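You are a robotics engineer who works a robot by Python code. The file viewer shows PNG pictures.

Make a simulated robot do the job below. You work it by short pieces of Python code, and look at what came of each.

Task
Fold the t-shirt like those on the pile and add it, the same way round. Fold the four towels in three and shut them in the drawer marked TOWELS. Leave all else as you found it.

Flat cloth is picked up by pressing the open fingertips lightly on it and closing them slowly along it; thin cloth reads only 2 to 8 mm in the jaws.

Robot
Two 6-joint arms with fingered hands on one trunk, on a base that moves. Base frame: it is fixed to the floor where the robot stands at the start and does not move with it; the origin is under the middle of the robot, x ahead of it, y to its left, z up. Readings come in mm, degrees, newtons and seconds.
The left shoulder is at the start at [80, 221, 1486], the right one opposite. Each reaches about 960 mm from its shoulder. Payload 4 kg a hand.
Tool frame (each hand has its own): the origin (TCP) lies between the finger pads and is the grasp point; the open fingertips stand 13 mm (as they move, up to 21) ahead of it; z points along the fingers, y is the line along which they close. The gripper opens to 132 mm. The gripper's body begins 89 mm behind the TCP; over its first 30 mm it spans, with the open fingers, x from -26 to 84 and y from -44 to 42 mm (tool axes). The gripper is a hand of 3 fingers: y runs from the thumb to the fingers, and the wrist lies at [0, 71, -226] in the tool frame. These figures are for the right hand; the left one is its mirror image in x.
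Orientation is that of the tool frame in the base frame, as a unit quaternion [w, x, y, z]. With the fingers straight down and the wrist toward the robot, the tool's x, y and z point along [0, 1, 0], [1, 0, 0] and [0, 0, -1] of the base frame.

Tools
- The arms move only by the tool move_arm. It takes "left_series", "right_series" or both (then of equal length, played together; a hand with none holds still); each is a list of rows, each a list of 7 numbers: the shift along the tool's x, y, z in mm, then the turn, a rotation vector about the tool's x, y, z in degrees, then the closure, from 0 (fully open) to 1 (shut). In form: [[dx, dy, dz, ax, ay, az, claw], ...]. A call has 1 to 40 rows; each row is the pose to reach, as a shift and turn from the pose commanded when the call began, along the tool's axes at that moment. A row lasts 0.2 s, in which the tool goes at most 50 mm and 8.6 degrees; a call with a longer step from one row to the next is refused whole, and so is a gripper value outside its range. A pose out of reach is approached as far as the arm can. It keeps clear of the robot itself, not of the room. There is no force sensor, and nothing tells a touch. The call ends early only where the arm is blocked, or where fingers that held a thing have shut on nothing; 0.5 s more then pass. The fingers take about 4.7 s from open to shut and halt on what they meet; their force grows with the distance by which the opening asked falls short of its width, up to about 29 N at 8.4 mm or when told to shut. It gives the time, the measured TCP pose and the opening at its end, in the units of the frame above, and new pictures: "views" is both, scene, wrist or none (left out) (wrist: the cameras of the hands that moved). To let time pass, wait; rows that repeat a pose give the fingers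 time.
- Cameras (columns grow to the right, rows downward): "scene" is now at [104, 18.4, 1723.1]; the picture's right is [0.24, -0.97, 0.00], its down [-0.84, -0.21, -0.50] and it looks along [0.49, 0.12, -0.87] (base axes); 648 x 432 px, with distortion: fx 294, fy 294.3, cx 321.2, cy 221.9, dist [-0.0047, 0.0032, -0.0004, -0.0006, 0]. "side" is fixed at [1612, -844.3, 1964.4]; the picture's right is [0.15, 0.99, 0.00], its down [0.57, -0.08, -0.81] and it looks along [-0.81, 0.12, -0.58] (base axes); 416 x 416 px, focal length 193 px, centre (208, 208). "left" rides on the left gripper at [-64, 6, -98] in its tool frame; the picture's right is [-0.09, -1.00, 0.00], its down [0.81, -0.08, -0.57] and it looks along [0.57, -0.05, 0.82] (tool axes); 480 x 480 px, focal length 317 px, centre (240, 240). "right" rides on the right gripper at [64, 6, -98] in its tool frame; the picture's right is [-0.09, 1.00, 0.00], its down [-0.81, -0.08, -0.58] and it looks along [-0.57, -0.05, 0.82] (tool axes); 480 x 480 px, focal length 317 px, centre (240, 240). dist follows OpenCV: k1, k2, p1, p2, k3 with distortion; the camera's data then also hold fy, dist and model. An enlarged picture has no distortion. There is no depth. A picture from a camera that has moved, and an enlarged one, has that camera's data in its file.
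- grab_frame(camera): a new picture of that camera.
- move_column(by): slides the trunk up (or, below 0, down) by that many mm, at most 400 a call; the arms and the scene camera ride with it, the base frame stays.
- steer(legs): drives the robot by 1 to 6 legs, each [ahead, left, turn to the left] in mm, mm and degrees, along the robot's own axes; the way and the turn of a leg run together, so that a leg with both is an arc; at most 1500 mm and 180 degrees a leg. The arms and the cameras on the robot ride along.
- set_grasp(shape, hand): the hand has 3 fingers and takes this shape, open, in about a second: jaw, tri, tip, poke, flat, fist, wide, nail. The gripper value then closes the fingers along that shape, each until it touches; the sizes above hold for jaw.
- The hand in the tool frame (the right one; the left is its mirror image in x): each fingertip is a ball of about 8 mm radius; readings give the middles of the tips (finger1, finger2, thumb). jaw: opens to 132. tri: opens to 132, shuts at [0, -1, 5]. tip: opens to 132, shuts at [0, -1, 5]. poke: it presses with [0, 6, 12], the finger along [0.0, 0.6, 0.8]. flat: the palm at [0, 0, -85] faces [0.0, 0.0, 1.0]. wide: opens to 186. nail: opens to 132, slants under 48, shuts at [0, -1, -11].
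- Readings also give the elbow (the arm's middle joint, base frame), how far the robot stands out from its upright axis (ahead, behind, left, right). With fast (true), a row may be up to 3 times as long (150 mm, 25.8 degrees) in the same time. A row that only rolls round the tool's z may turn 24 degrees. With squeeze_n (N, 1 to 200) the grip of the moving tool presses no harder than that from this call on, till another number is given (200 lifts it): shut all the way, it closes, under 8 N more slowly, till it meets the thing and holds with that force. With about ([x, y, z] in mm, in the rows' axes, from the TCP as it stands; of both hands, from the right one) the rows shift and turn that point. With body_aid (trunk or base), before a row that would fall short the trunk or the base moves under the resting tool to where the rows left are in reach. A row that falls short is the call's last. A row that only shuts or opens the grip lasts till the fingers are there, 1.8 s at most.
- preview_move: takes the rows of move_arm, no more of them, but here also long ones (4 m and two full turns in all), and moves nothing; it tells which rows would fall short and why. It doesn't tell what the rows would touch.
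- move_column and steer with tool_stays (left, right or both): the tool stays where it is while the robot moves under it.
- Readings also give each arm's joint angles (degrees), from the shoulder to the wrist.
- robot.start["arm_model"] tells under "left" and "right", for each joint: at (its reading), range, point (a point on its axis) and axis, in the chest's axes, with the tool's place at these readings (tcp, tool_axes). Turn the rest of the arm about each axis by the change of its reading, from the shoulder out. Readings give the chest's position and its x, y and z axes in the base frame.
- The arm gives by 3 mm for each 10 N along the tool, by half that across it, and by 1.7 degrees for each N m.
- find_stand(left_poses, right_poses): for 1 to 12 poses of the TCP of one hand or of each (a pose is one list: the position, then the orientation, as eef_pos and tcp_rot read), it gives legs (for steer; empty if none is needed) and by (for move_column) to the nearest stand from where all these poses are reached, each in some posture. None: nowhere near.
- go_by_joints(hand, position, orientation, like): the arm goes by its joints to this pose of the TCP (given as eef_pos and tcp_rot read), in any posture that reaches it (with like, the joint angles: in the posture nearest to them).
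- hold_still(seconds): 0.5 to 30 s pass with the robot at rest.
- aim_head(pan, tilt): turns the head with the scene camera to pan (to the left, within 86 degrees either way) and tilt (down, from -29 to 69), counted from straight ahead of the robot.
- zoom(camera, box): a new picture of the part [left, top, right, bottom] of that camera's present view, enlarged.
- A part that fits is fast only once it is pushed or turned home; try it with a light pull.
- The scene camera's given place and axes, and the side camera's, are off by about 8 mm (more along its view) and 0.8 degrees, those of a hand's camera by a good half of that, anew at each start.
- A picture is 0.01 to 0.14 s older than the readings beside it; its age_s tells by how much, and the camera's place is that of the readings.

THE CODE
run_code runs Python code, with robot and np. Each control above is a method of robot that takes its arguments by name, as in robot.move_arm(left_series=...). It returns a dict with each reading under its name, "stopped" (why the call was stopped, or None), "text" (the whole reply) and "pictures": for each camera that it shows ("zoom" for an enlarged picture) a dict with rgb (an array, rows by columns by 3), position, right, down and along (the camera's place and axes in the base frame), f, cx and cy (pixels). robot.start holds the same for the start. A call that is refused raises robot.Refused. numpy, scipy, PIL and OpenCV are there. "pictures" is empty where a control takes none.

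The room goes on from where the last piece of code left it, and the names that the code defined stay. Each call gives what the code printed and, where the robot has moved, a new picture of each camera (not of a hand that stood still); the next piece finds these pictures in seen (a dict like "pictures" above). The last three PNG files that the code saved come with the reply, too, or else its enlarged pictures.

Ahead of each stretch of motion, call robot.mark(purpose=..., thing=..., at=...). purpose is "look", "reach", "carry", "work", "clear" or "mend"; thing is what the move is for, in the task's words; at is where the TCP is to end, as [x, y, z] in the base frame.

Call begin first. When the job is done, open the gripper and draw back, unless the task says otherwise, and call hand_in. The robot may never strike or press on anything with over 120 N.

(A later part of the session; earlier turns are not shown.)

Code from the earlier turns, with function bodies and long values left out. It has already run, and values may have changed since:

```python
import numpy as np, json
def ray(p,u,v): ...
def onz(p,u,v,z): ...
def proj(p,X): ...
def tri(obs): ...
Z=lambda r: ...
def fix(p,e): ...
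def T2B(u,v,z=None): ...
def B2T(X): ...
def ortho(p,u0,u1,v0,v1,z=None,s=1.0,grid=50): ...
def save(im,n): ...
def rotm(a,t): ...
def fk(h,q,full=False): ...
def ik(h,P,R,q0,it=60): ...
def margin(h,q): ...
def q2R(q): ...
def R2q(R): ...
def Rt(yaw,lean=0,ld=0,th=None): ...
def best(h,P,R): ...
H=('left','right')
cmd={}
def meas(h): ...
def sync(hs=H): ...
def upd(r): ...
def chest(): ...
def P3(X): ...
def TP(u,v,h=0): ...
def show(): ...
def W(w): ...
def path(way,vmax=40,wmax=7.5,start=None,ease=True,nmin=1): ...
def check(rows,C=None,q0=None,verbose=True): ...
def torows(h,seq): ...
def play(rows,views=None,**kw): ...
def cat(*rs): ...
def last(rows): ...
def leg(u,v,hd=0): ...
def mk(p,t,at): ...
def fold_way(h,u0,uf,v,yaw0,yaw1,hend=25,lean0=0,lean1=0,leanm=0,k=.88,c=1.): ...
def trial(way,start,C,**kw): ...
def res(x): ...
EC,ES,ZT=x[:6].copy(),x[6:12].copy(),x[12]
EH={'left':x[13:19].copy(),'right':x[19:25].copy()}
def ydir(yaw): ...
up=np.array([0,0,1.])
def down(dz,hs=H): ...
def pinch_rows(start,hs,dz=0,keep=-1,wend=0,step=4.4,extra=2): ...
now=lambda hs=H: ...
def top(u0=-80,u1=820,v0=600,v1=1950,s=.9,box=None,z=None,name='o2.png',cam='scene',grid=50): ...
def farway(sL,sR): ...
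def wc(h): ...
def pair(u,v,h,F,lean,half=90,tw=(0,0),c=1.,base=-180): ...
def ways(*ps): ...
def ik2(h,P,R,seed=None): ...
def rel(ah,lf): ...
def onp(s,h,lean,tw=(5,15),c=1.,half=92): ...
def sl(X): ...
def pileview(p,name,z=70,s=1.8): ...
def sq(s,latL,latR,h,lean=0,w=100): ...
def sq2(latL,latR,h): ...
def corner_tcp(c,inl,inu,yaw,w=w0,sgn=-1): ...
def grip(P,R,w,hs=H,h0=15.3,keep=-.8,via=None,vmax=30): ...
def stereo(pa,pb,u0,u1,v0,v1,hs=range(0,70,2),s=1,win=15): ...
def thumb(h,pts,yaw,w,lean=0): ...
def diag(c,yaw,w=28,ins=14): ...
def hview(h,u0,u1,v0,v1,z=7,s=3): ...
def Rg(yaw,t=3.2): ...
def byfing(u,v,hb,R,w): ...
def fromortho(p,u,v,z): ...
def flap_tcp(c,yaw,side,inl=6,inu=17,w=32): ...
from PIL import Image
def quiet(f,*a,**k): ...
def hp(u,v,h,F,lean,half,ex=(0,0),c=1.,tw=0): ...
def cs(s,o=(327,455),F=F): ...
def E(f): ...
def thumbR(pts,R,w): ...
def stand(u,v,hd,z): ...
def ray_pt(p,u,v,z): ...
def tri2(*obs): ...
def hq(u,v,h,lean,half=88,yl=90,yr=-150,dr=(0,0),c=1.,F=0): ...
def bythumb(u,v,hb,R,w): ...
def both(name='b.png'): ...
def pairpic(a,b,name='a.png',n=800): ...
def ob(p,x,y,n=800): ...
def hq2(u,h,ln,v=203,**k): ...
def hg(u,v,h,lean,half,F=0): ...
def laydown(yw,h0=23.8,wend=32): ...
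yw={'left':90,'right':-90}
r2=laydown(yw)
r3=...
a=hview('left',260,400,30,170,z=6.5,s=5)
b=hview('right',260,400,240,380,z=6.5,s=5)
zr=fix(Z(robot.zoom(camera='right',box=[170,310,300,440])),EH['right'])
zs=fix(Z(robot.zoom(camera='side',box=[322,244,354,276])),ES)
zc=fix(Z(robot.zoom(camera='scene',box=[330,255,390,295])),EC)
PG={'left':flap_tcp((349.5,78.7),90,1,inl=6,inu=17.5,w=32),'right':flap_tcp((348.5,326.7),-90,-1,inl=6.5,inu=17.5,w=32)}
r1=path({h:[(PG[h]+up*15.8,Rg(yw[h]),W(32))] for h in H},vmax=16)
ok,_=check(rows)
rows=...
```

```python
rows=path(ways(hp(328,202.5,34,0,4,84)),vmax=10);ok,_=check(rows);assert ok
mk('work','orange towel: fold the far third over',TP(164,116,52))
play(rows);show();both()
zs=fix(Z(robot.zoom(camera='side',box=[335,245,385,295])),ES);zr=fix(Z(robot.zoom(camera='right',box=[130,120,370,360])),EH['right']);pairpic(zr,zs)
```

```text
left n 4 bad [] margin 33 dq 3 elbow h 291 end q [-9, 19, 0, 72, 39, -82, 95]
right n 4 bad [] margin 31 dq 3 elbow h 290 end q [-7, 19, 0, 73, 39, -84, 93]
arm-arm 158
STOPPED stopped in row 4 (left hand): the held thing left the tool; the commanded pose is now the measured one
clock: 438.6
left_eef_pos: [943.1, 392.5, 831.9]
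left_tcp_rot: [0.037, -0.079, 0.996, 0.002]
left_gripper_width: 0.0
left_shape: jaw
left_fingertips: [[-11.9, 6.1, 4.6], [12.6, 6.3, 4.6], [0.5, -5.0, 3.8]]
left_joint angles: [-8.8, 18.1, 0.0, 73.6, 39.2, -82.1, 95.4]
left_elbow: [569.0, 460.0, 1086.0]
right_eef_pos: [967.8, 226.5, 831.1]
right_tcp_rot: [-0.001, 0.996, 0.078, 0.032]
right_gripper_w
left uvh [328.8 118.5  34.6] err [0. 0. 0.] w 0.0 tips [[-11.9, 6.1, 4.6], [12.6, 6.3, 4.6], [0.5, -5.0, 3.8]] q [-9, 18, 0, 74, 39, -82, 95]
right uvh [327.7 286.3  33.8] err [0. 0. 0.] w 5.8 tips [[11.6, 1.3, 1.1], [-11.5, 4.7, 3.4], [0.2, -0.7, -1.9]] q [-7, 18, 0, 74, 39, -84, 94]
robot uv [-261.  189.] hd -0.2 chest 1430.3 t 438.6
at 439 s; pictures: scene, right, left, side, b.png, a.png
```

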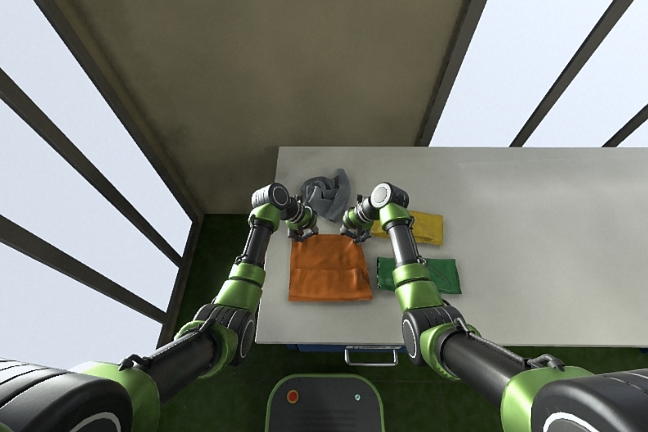

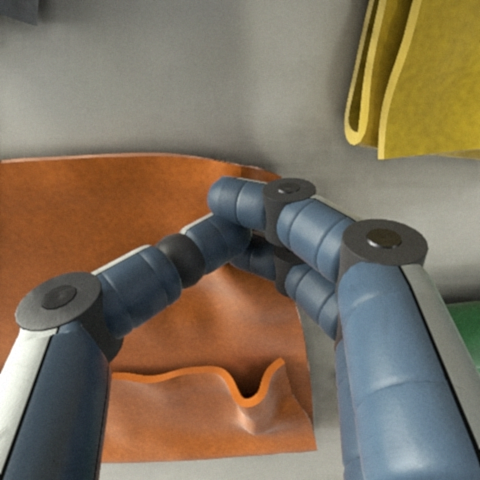

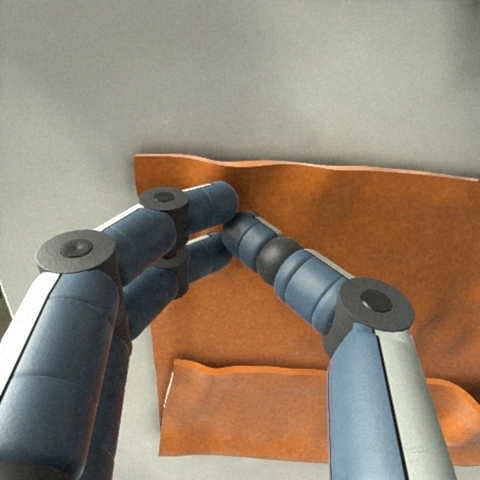

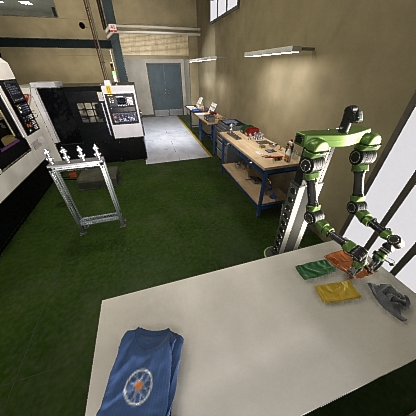

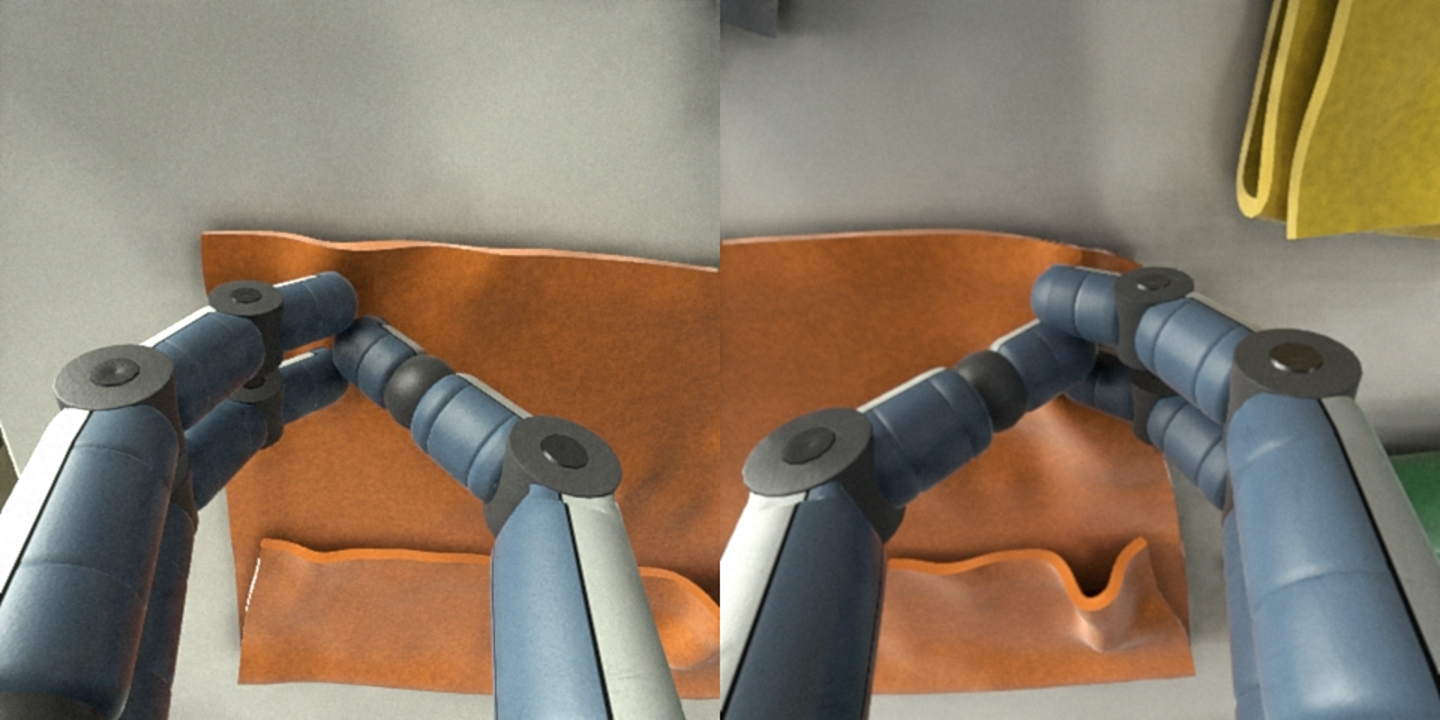

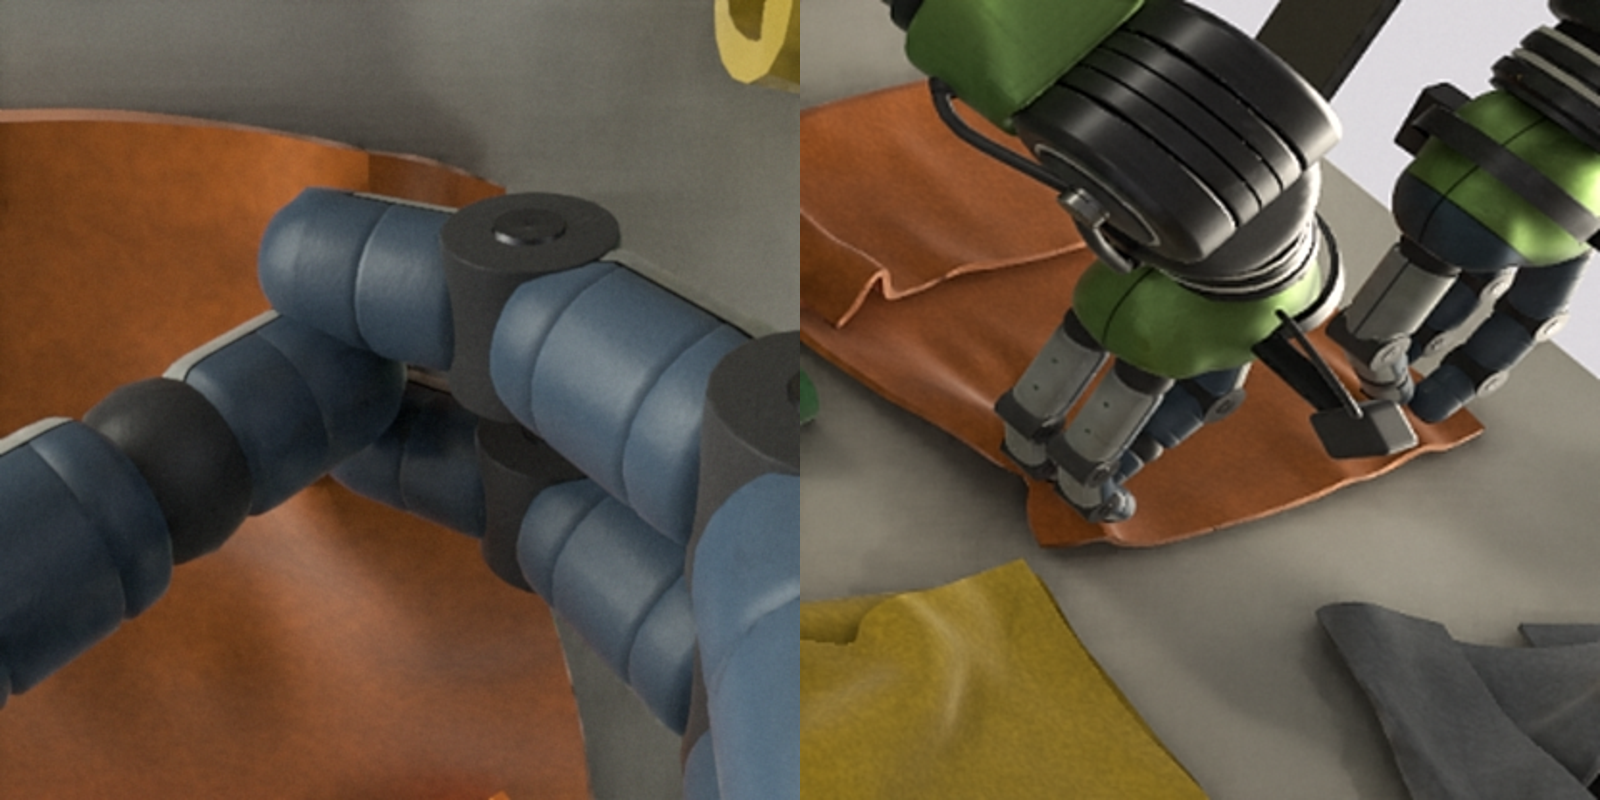

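```python
mk('mend','orange towel: far corners',PG['left']+up*16)
rows=path({'left':[(TP(331,112,42),Rg(90),W(38))],'right':[(TP(330,294,42),Rg(-90),W(38))]},vmax=10);ok,_=check(rows);assert ok
play(rows);show()
pO=top(20,420,0,400,2.2,name='a.png',grid=20,z=ZT+8)
a=hview('left',260,400,30,170,z=6.5,s=5);b=hview('right',260,400,240,380,z=6.5,s=5)
save(np.hstack([a,b]),'b.png')
```

```text
left n 9 bad [] margin 29 dq 1 elbow h 290 end q [-9, 22, 0, 70, 36, -86, 98]
right n 9 bad [] margin 27 dq 1 elbow h 290 end q [-7, 21, 0, 71, 37, -88, 97]
arm-arm 168
left uvh [330.9 112.   41.7] err [-0.1 -0.1 -0.3] w 37.4 tips [[-12.6, 27.1, 4.5], [11.6, 26.3, 5.3], [0.4, -27.9, 3.7]] q [-9, 21, 0, 71, 36, -86, 99]
right uvh [330.3 293.8  42.3] err [0.3 0.2 0.3] w 38.2 tips [[11.5, 26.1, 4.7], [-11.3, 27.2, 5.4], [-0.6, -28.6, 4.2]] q [-7, 21, 0, 72, 36, -88, 97]
robot uv [-261.  189.] hd -0.2 chest 1430.3 t 440.9
at 441 s; pictures: scene, right, left, side, a.png, b.png
```

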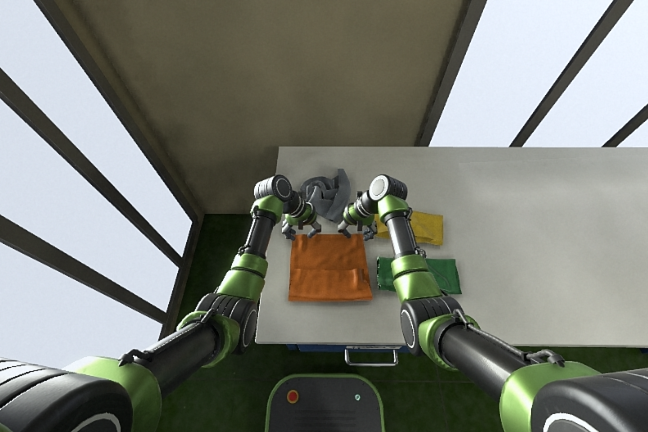

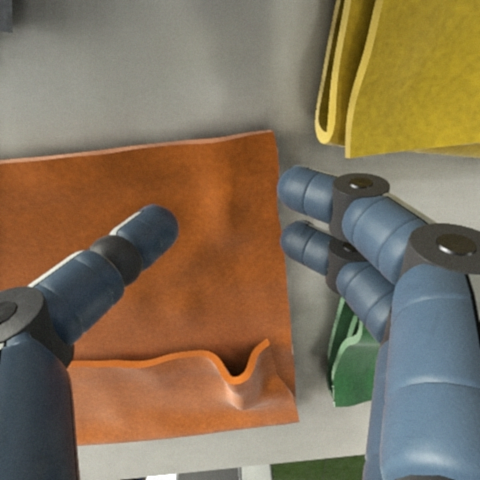

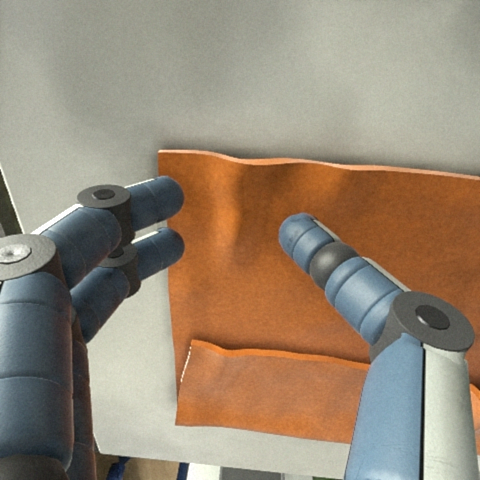

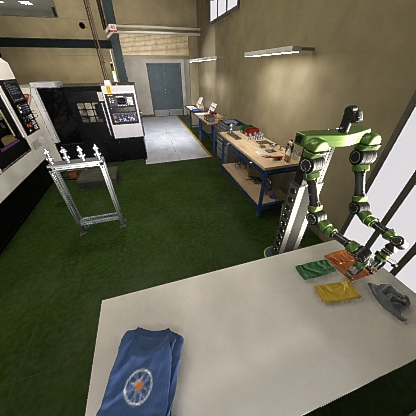

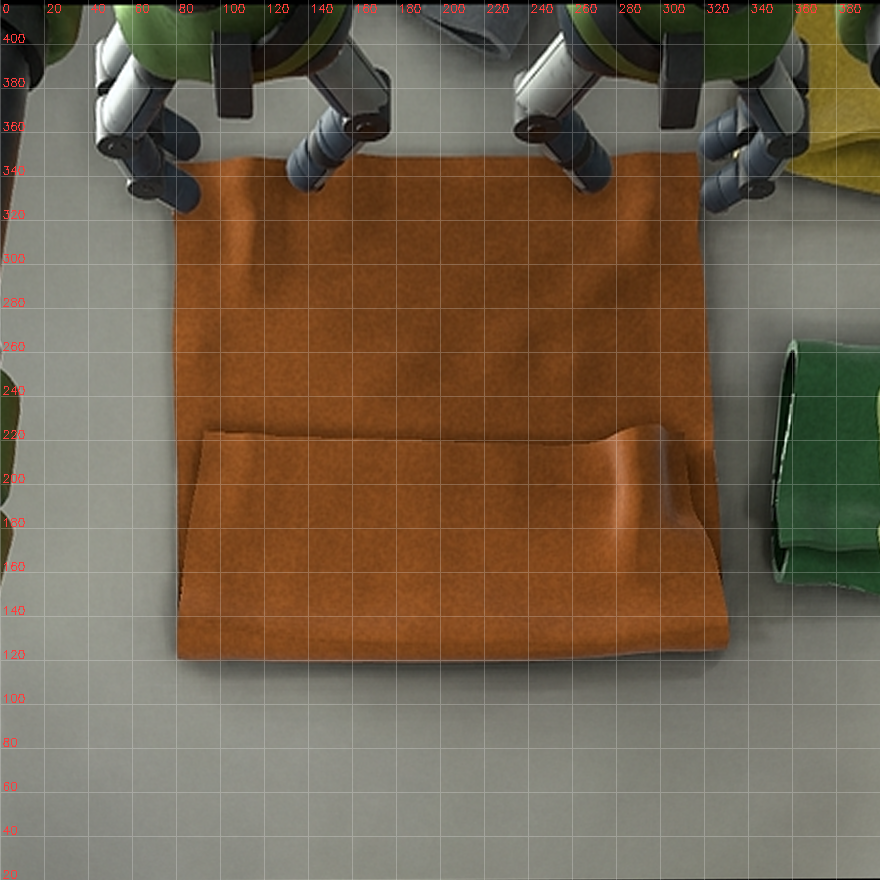

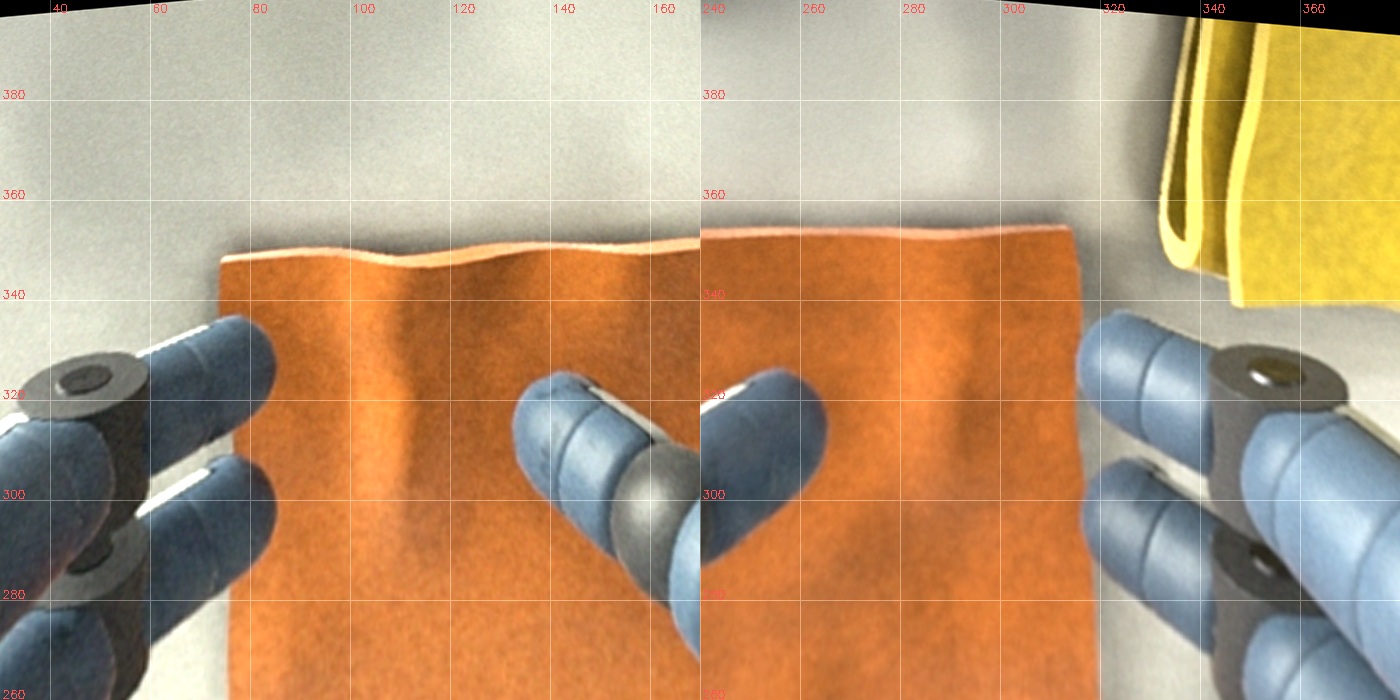

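```python
yw={'left':91,'right':-88}
PG={'left':flap_tcp((347.5,74),91,1,inl=6,inu=17.5,w=36),'right':flap_tcp((352.5,314.5),-88,-1,inl=5,inu=17.5,w=36)}
r1=path({h:[(PG[h]+up*28,Rg(yw[h]),W(36)),(PG[h]+up*15.8,Rg(yw[h]),W(36))] for h in H},vmax=14)
rows=cat(r1,pinch_rows(last(r1),H,keep=-.55,dz=-.8,step=4.0));ok,_=check(rows);assert ok
play(rows);show();both()
```

```text
left n 16 bad [] margin 29 dq 2 elbow h 299 end q [-9, 22, 0, 65, 37, -81, 97]
right n 16 bad [] margin 28 dq 2 elbow h 298 end q [-9, 24, 0, 63, 37, -83, 93]
arm-arm 148
left uvh [331.4 115.4  17.1] err [0.6 0.3 2.1] w 8.6 tips [[-11.8, 6.8, 2.7], [12.3, 4.9, 2.5], [-0.2, -3.1, -2.1]] q [-10, 22, 0, 66, 36, -82, 97]
right uvh [333.7 275.5  16.6] err [ 0.2 -0.6  1.6] w 11.9 tips [[11.8, 8.9, 2.6], [-11.9, 8.4, 3.5], [0.4, -6.8, -0.2]] q [-9, 23, 0, 64, 37, -84, 94]
robot uv [-261.  189.] hd -0.2 chest 1430.3 t 444.4
at 444 s; pictures: scene, right, left, side, b.png
```

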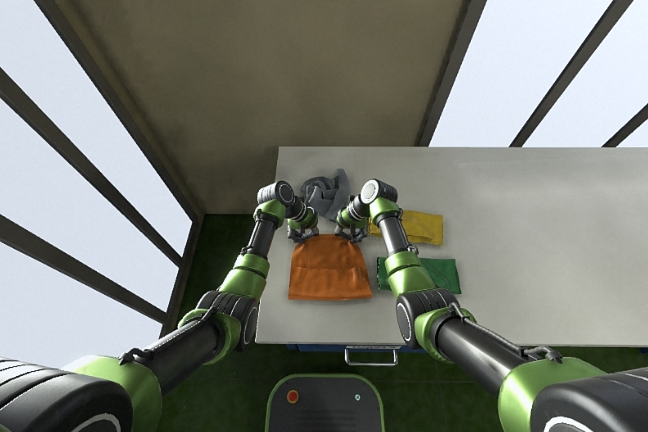

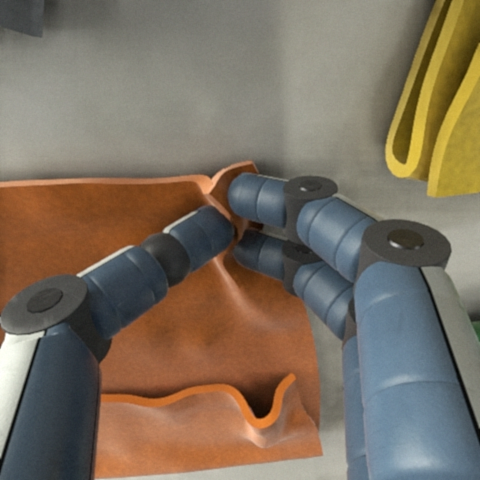

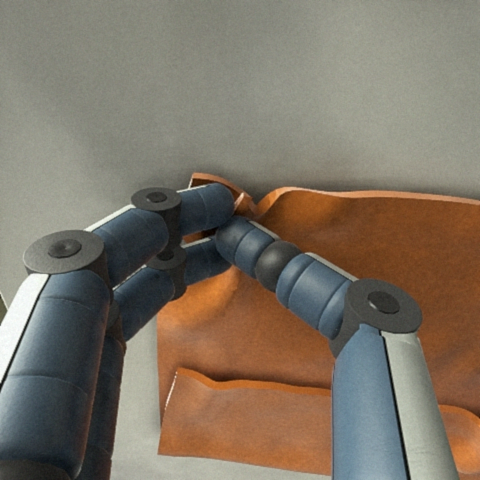

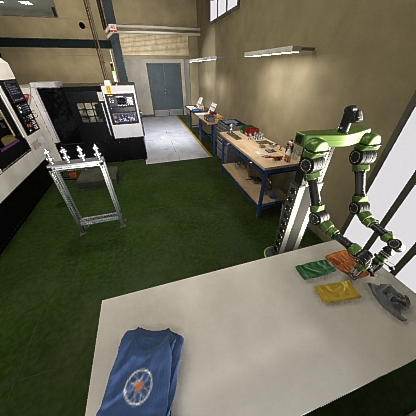

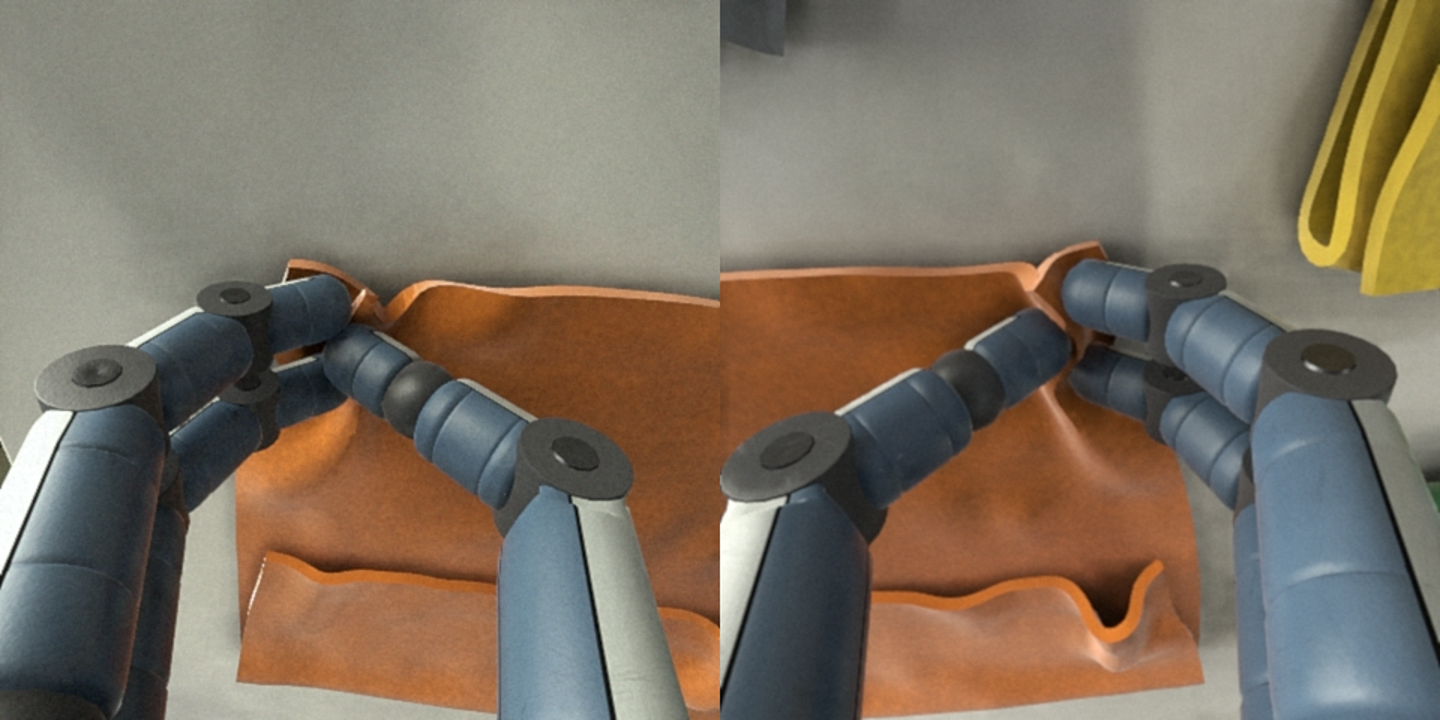

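```python
mk('work','orange towel: fold the far third over',TP(164,116,52))
rows=path(ways(hp(329,197,34,1,4,80)),vmax=10);ok,_=check(rows);assert ok
play(rows);show();both()
```

```text
left n 4 bad [] margin 33 dq 3 elbow h 290 end q [-9, 19, 0, 73, 39, -82, 96]
right n 4 bad [] margin 31 dq 3 elbow h 292 end q [-8, 19, 0, 72, 40, -84, 93]
arm-arm 150
left uvh [327.6 116.6  33.9] err [-0.1  0.4 -0.1] w 3.6 tips [[-11.7, 5.3, 4.2], [11.5, 2.7, 2.3], [-0.3, -1.1, -0.8]] q [-9, 18, 0, 74, 39, -82, 96]
right uvh [330.6 277.4  33.9] err [ 0.2 -0.3 -0.1] w 11.5 tips [[11.6, 8.7, 3.2], [-11.9, 8.4, 3.5], [0.4, -6.8, -0.2]] q [-8, 19, 0, 73, 40, -84, 93]
robot uv [-261.  189.] hd -0.2 chest 1430.3 t 445.9
at 446 s; pictures: scene, right, left, side, b.png
```

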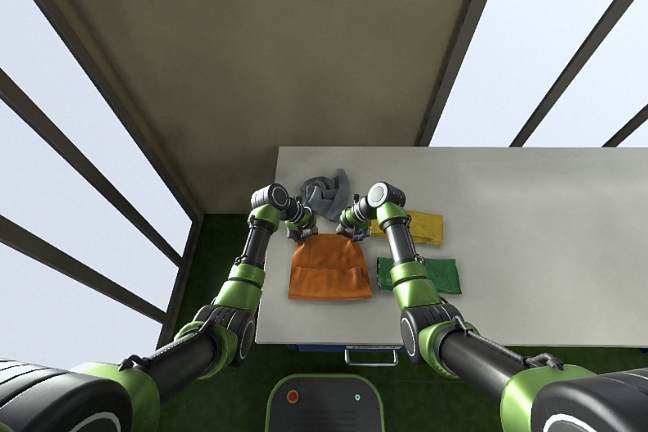

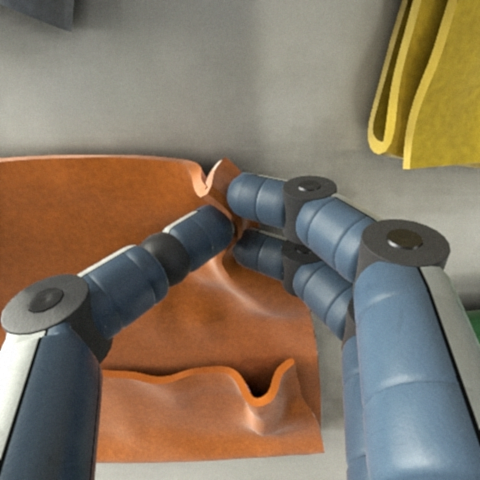

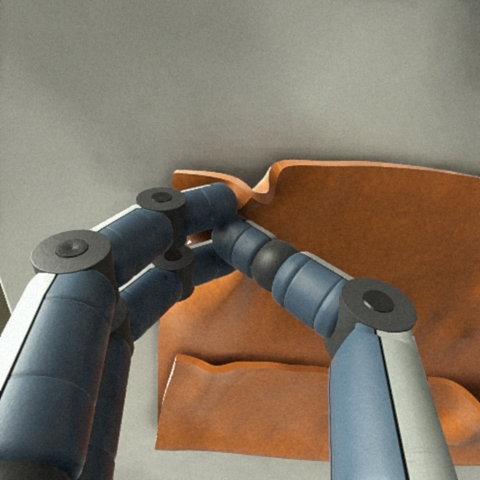

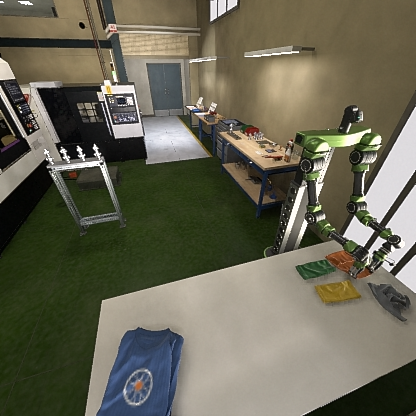

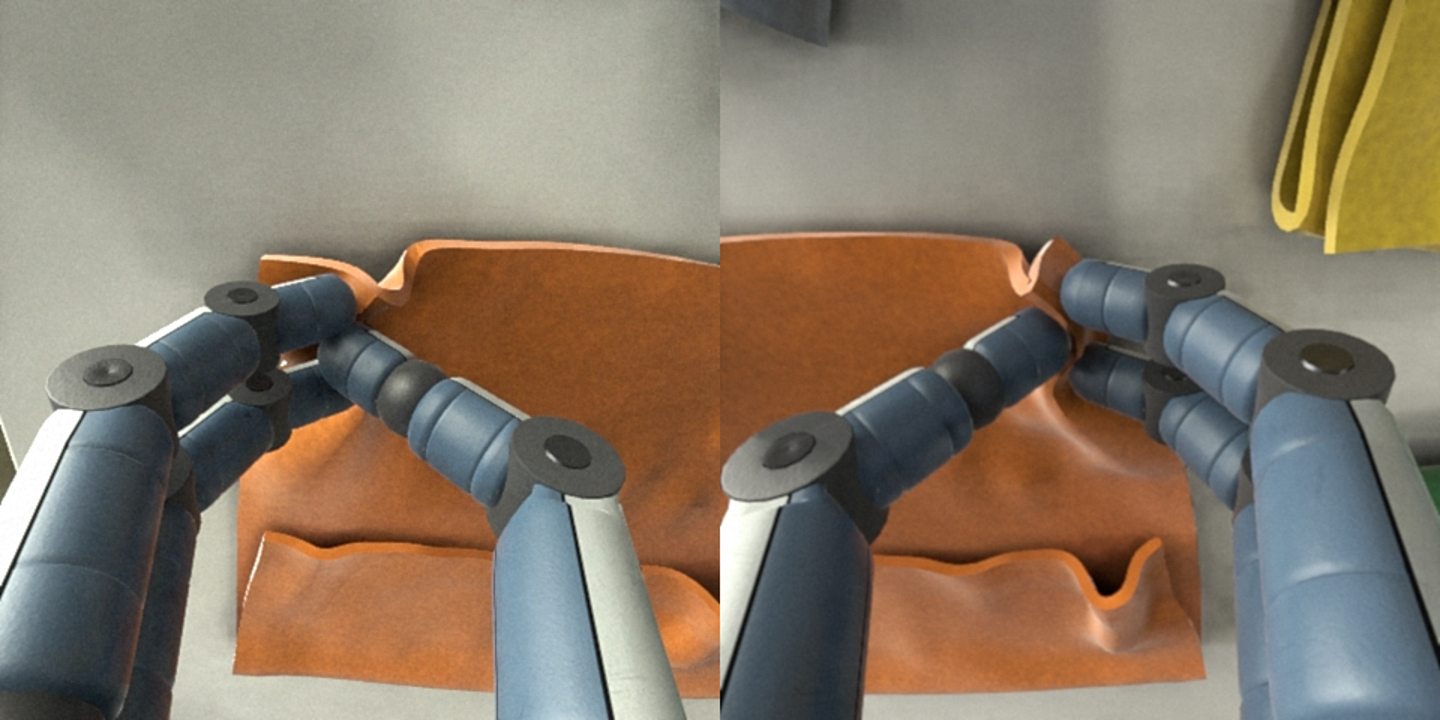

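```python
mk('mend','orange towel: far left corner',PG['left']+up*16)
rows=path({'left':[(TP(330,108,38),Rg(91,1.5),W(34))]},vmax=10);ok,_=check(rows);assert ok
play(rows);show()
a=hview('left',260,400,30,170,z=6.5,s=5);b=wc('left')['rgb']
save(np.hstack([a,np.array(Image.fromarray(b).resize((700,700)))]),'b.png')
```

```text
left n 9 bad [] margin 30 dq 1 elbow h 289 end q [-8, 21, 0, 70, 38, -85, 98]
left uvh [329.5 108.3  37.5] err [-0.5 -0.4 -0.5] w 33.8 tips [[-11.9, 25.0, 5.2], [12.5, 25.1, 4.7], [-0.7, -25.4, 3.8]] q [-8, 21, 0, 71, 38, -85, 98]
right uvh [330.4 277.3  33.9] err [ 0.  -0.3 -0.1] w 11.5 tips [[11.6, 8.7, 3.2], [-11.9, 8.4, 3.5], [0.4, -6.8, -0.2]] q [-8, 19, 0, 73, 40, -84, 93]
robot uv [-261.  189.] hd -0.2 chest 1430.3 t 448.0
at 448 s; pictures: scene, left, side, b.png
```

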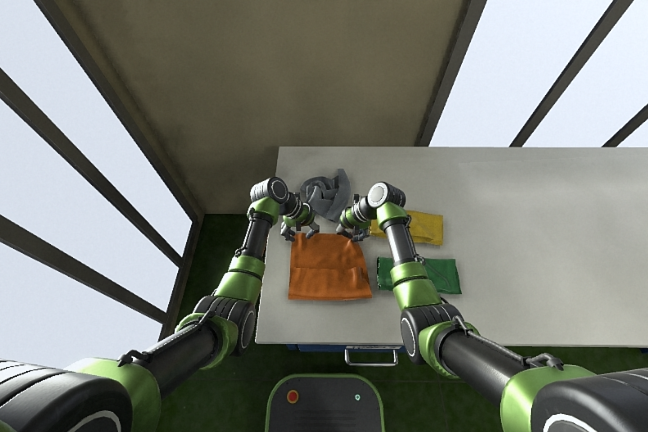

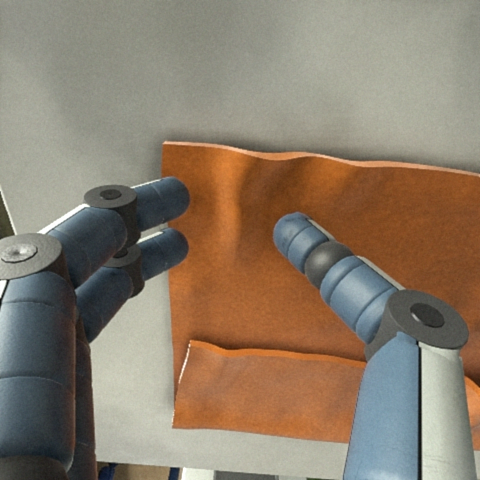

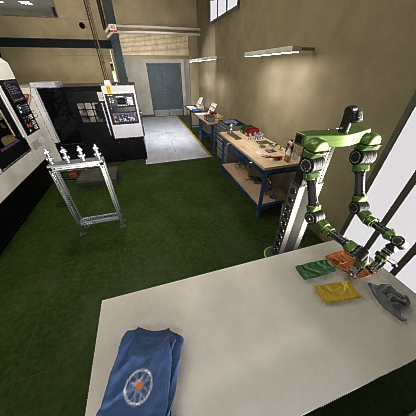

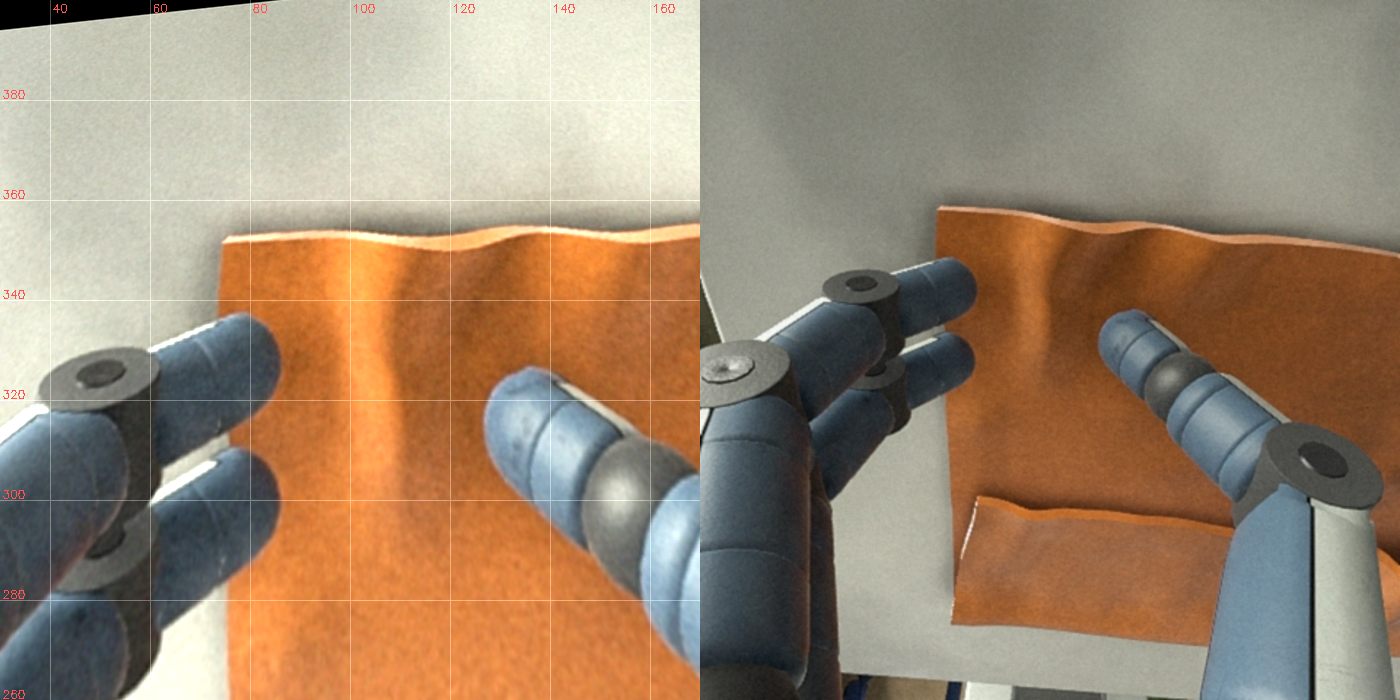

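```python
RL=Rg(90,2.);GL=flap_tcp((351,74),90,1,inl=5,inu=18,w=38)
r1=path({'left':[(GL+up*27,RL,W(38)),(GL+up*15.3,RL,W(38))]},vmax=14)
rows=cat(r1,pinch_rows(last(r1),['left'],keep=-.92,dz=-.8,step=4.0));ok,_=check(rows);assert ok
play(rows);show();both()
```

```text
left n 16 bad [] margin 30 dq 2 elbow h 299 end q [-10, 23, 0, 63, 38, -81, 95]
left uvh [333.5 121.8  16.9] err [0.5 0.4 2.4] w 11.2 tips [[-11.2, 9.0, 4.0], [12.5, 9.5, 2.9], [0.4, -5.9, 0.1]] q [-10, 23, 0, 64, 38, -81, 96]
right uvh [330.3 277.4  34. ] err [-0.1 -0.4 -0. ] w 11.5 tips [[11.6, 8.7, 3.2], [-11.9, 8.4, 3.5], [0.4, -6.8, -0.2]] q [-8, 19, 0, 73, 40, -84, 93]
robot uv [-261.  189.] hd -0.2 chest 1430.3 t 451.5
at 452 s; pictures: scene, left, side, b.png
```

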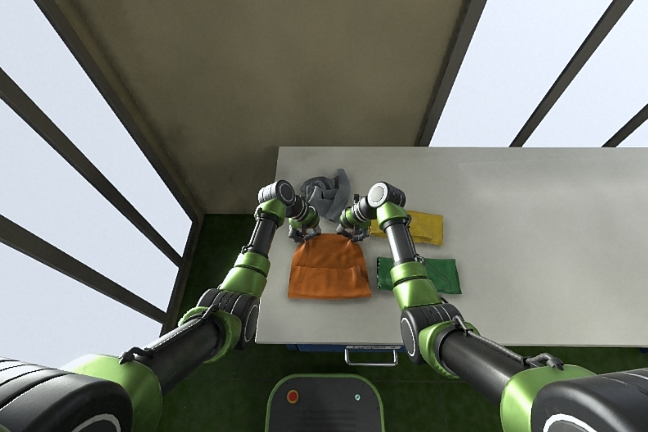

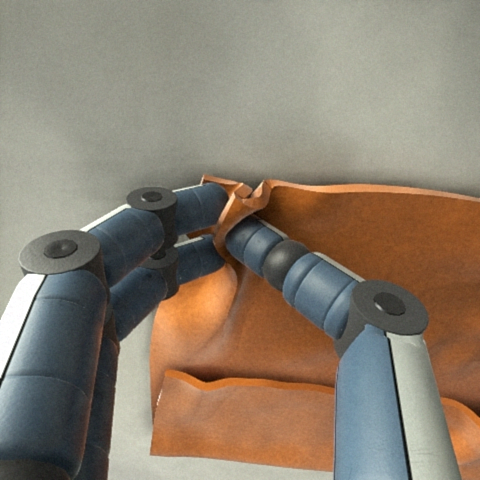

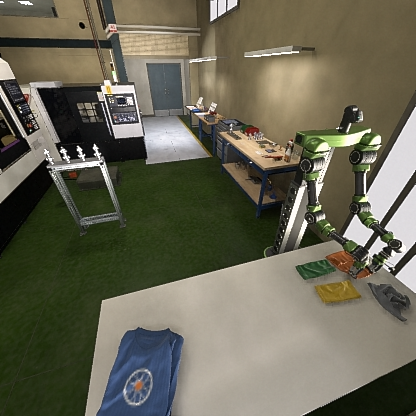

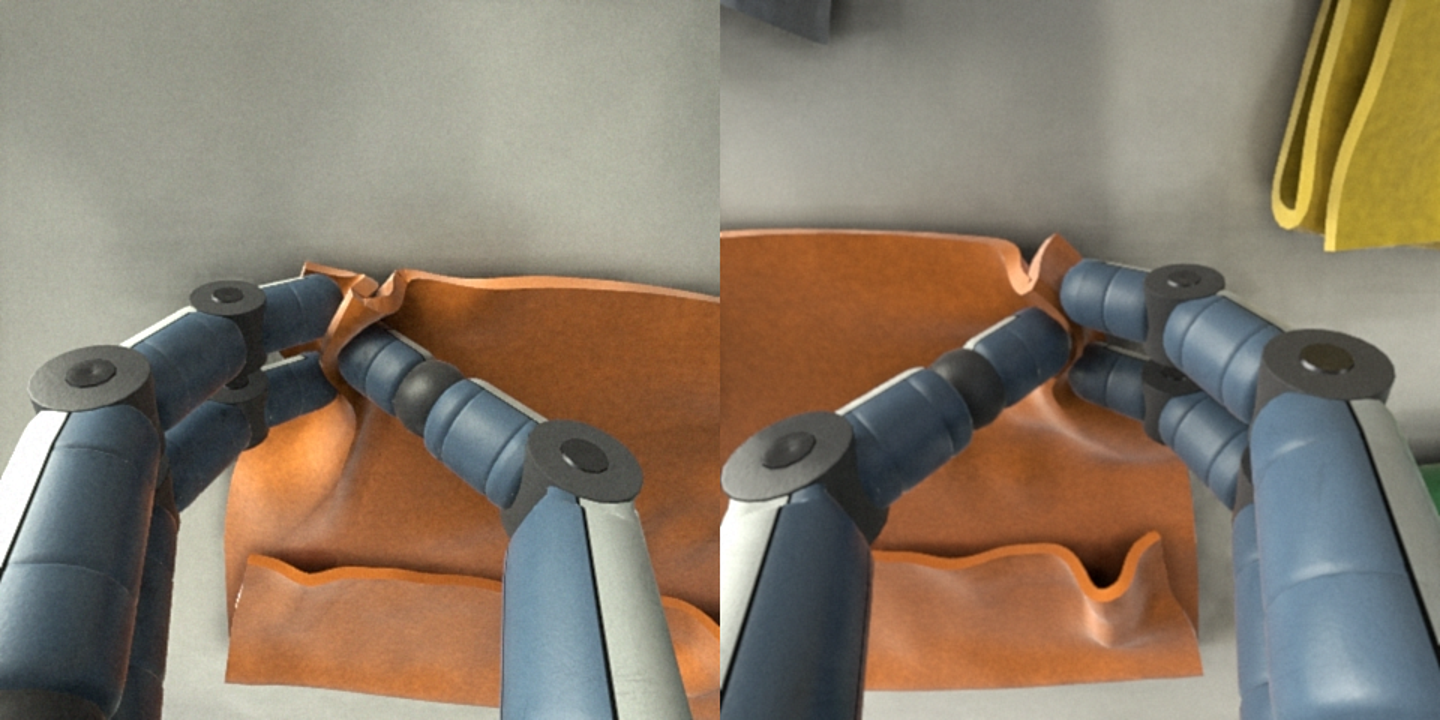

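```python
pO=top(20,420,0,400,2.2,name='c.png',grid=20,z=ZT+8)
im=ortho(pO,20,420,0,400,z=ZT+8,s=1,grid=10000).astype(int)
m=(im[...,0]-im[...,2]>45)&(im[...,0]>im[...,1]+20)
ns=[420-np.nonzero(m[:,v])[0].max() for v in (90,140,200,260,320)];print('nose',ns)
n0=float(np.median(ns));e=8
row=np.nonzero(m[int(420-n0-15),:345])[0];vc=(row.min()+row.max())/2;print('centre',vc)
assert 115<n0<140 and 195<vc<212
way=ways(hp(321,200,55,0,10,79,(-e*.2,e*.2)),hp(n0+150,201,92,0,35,80,(-e*.6,e*.6)),hp(n0+90,vc,90,0,60,80,(-e*.9,e*.9)),hp(n0+55,vc,66,0,73,81,(-e,e)),hp(n0+44,vc,52,0,75,81,(-e,e)))
rows=path(way,vmax=25,wmax=6);ok,_=check(rows);assert ok
pv=robot.preview_move(**{h+'_series':torows(h,rows[h]) for h in H});assert 'every row' in pv['text'],pv['text']
mk('work','orange towel: fold the far third over',rows['left'][-1][0])
play(rows);show()
pO=top(20,420,0,400,2.2,name='a.png',grid=20,z=ZT+10)
pO2=top(20,420,0,400,2.2,name='c.png',grid=20,z=ZT+10,cam='side');both()
```

```text
nose [np.int64(129), np.int64(128), np.int64(127), np.int64(129), np.int64(133)]
centre 203.0
left n 15 bad [] margin 33 dq 23 elbow h 256 end q [-19, -28, 0, 94, 108, -31, -18]
right n 15 bad [] margin 31 dq 20 elbow h 256 end q [-11, -28, 0, 94, 102, -38, -15]
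arm-arm 153
left uvh [172.4 121.9  52.5] err [-0.6  0.   0.5] w 10.1 tips [[-11.8, 8.6, 3.5], [11.4, 7.8, 3.2], [0.2, -6.7, -0.1]] q [-19, -28, 0, 94, 108, -31, -18]
right uvh [172.1 284.5  52.4] err [-0.8 -0.6  0.4] w 11.2 tips [[11.6, 8.7, 3.2], [-12.7, 7.5, 2.2], [0.4, -6.8, -0.2]] q [-10, -29, 0, 94, 102, -39, -15]
robot uv [-261.  189.] hd -0.2 chest 1430.3 t 455.1
at 455 s; pictures: scene, right, left, side, a.png, c.png, b.png
```

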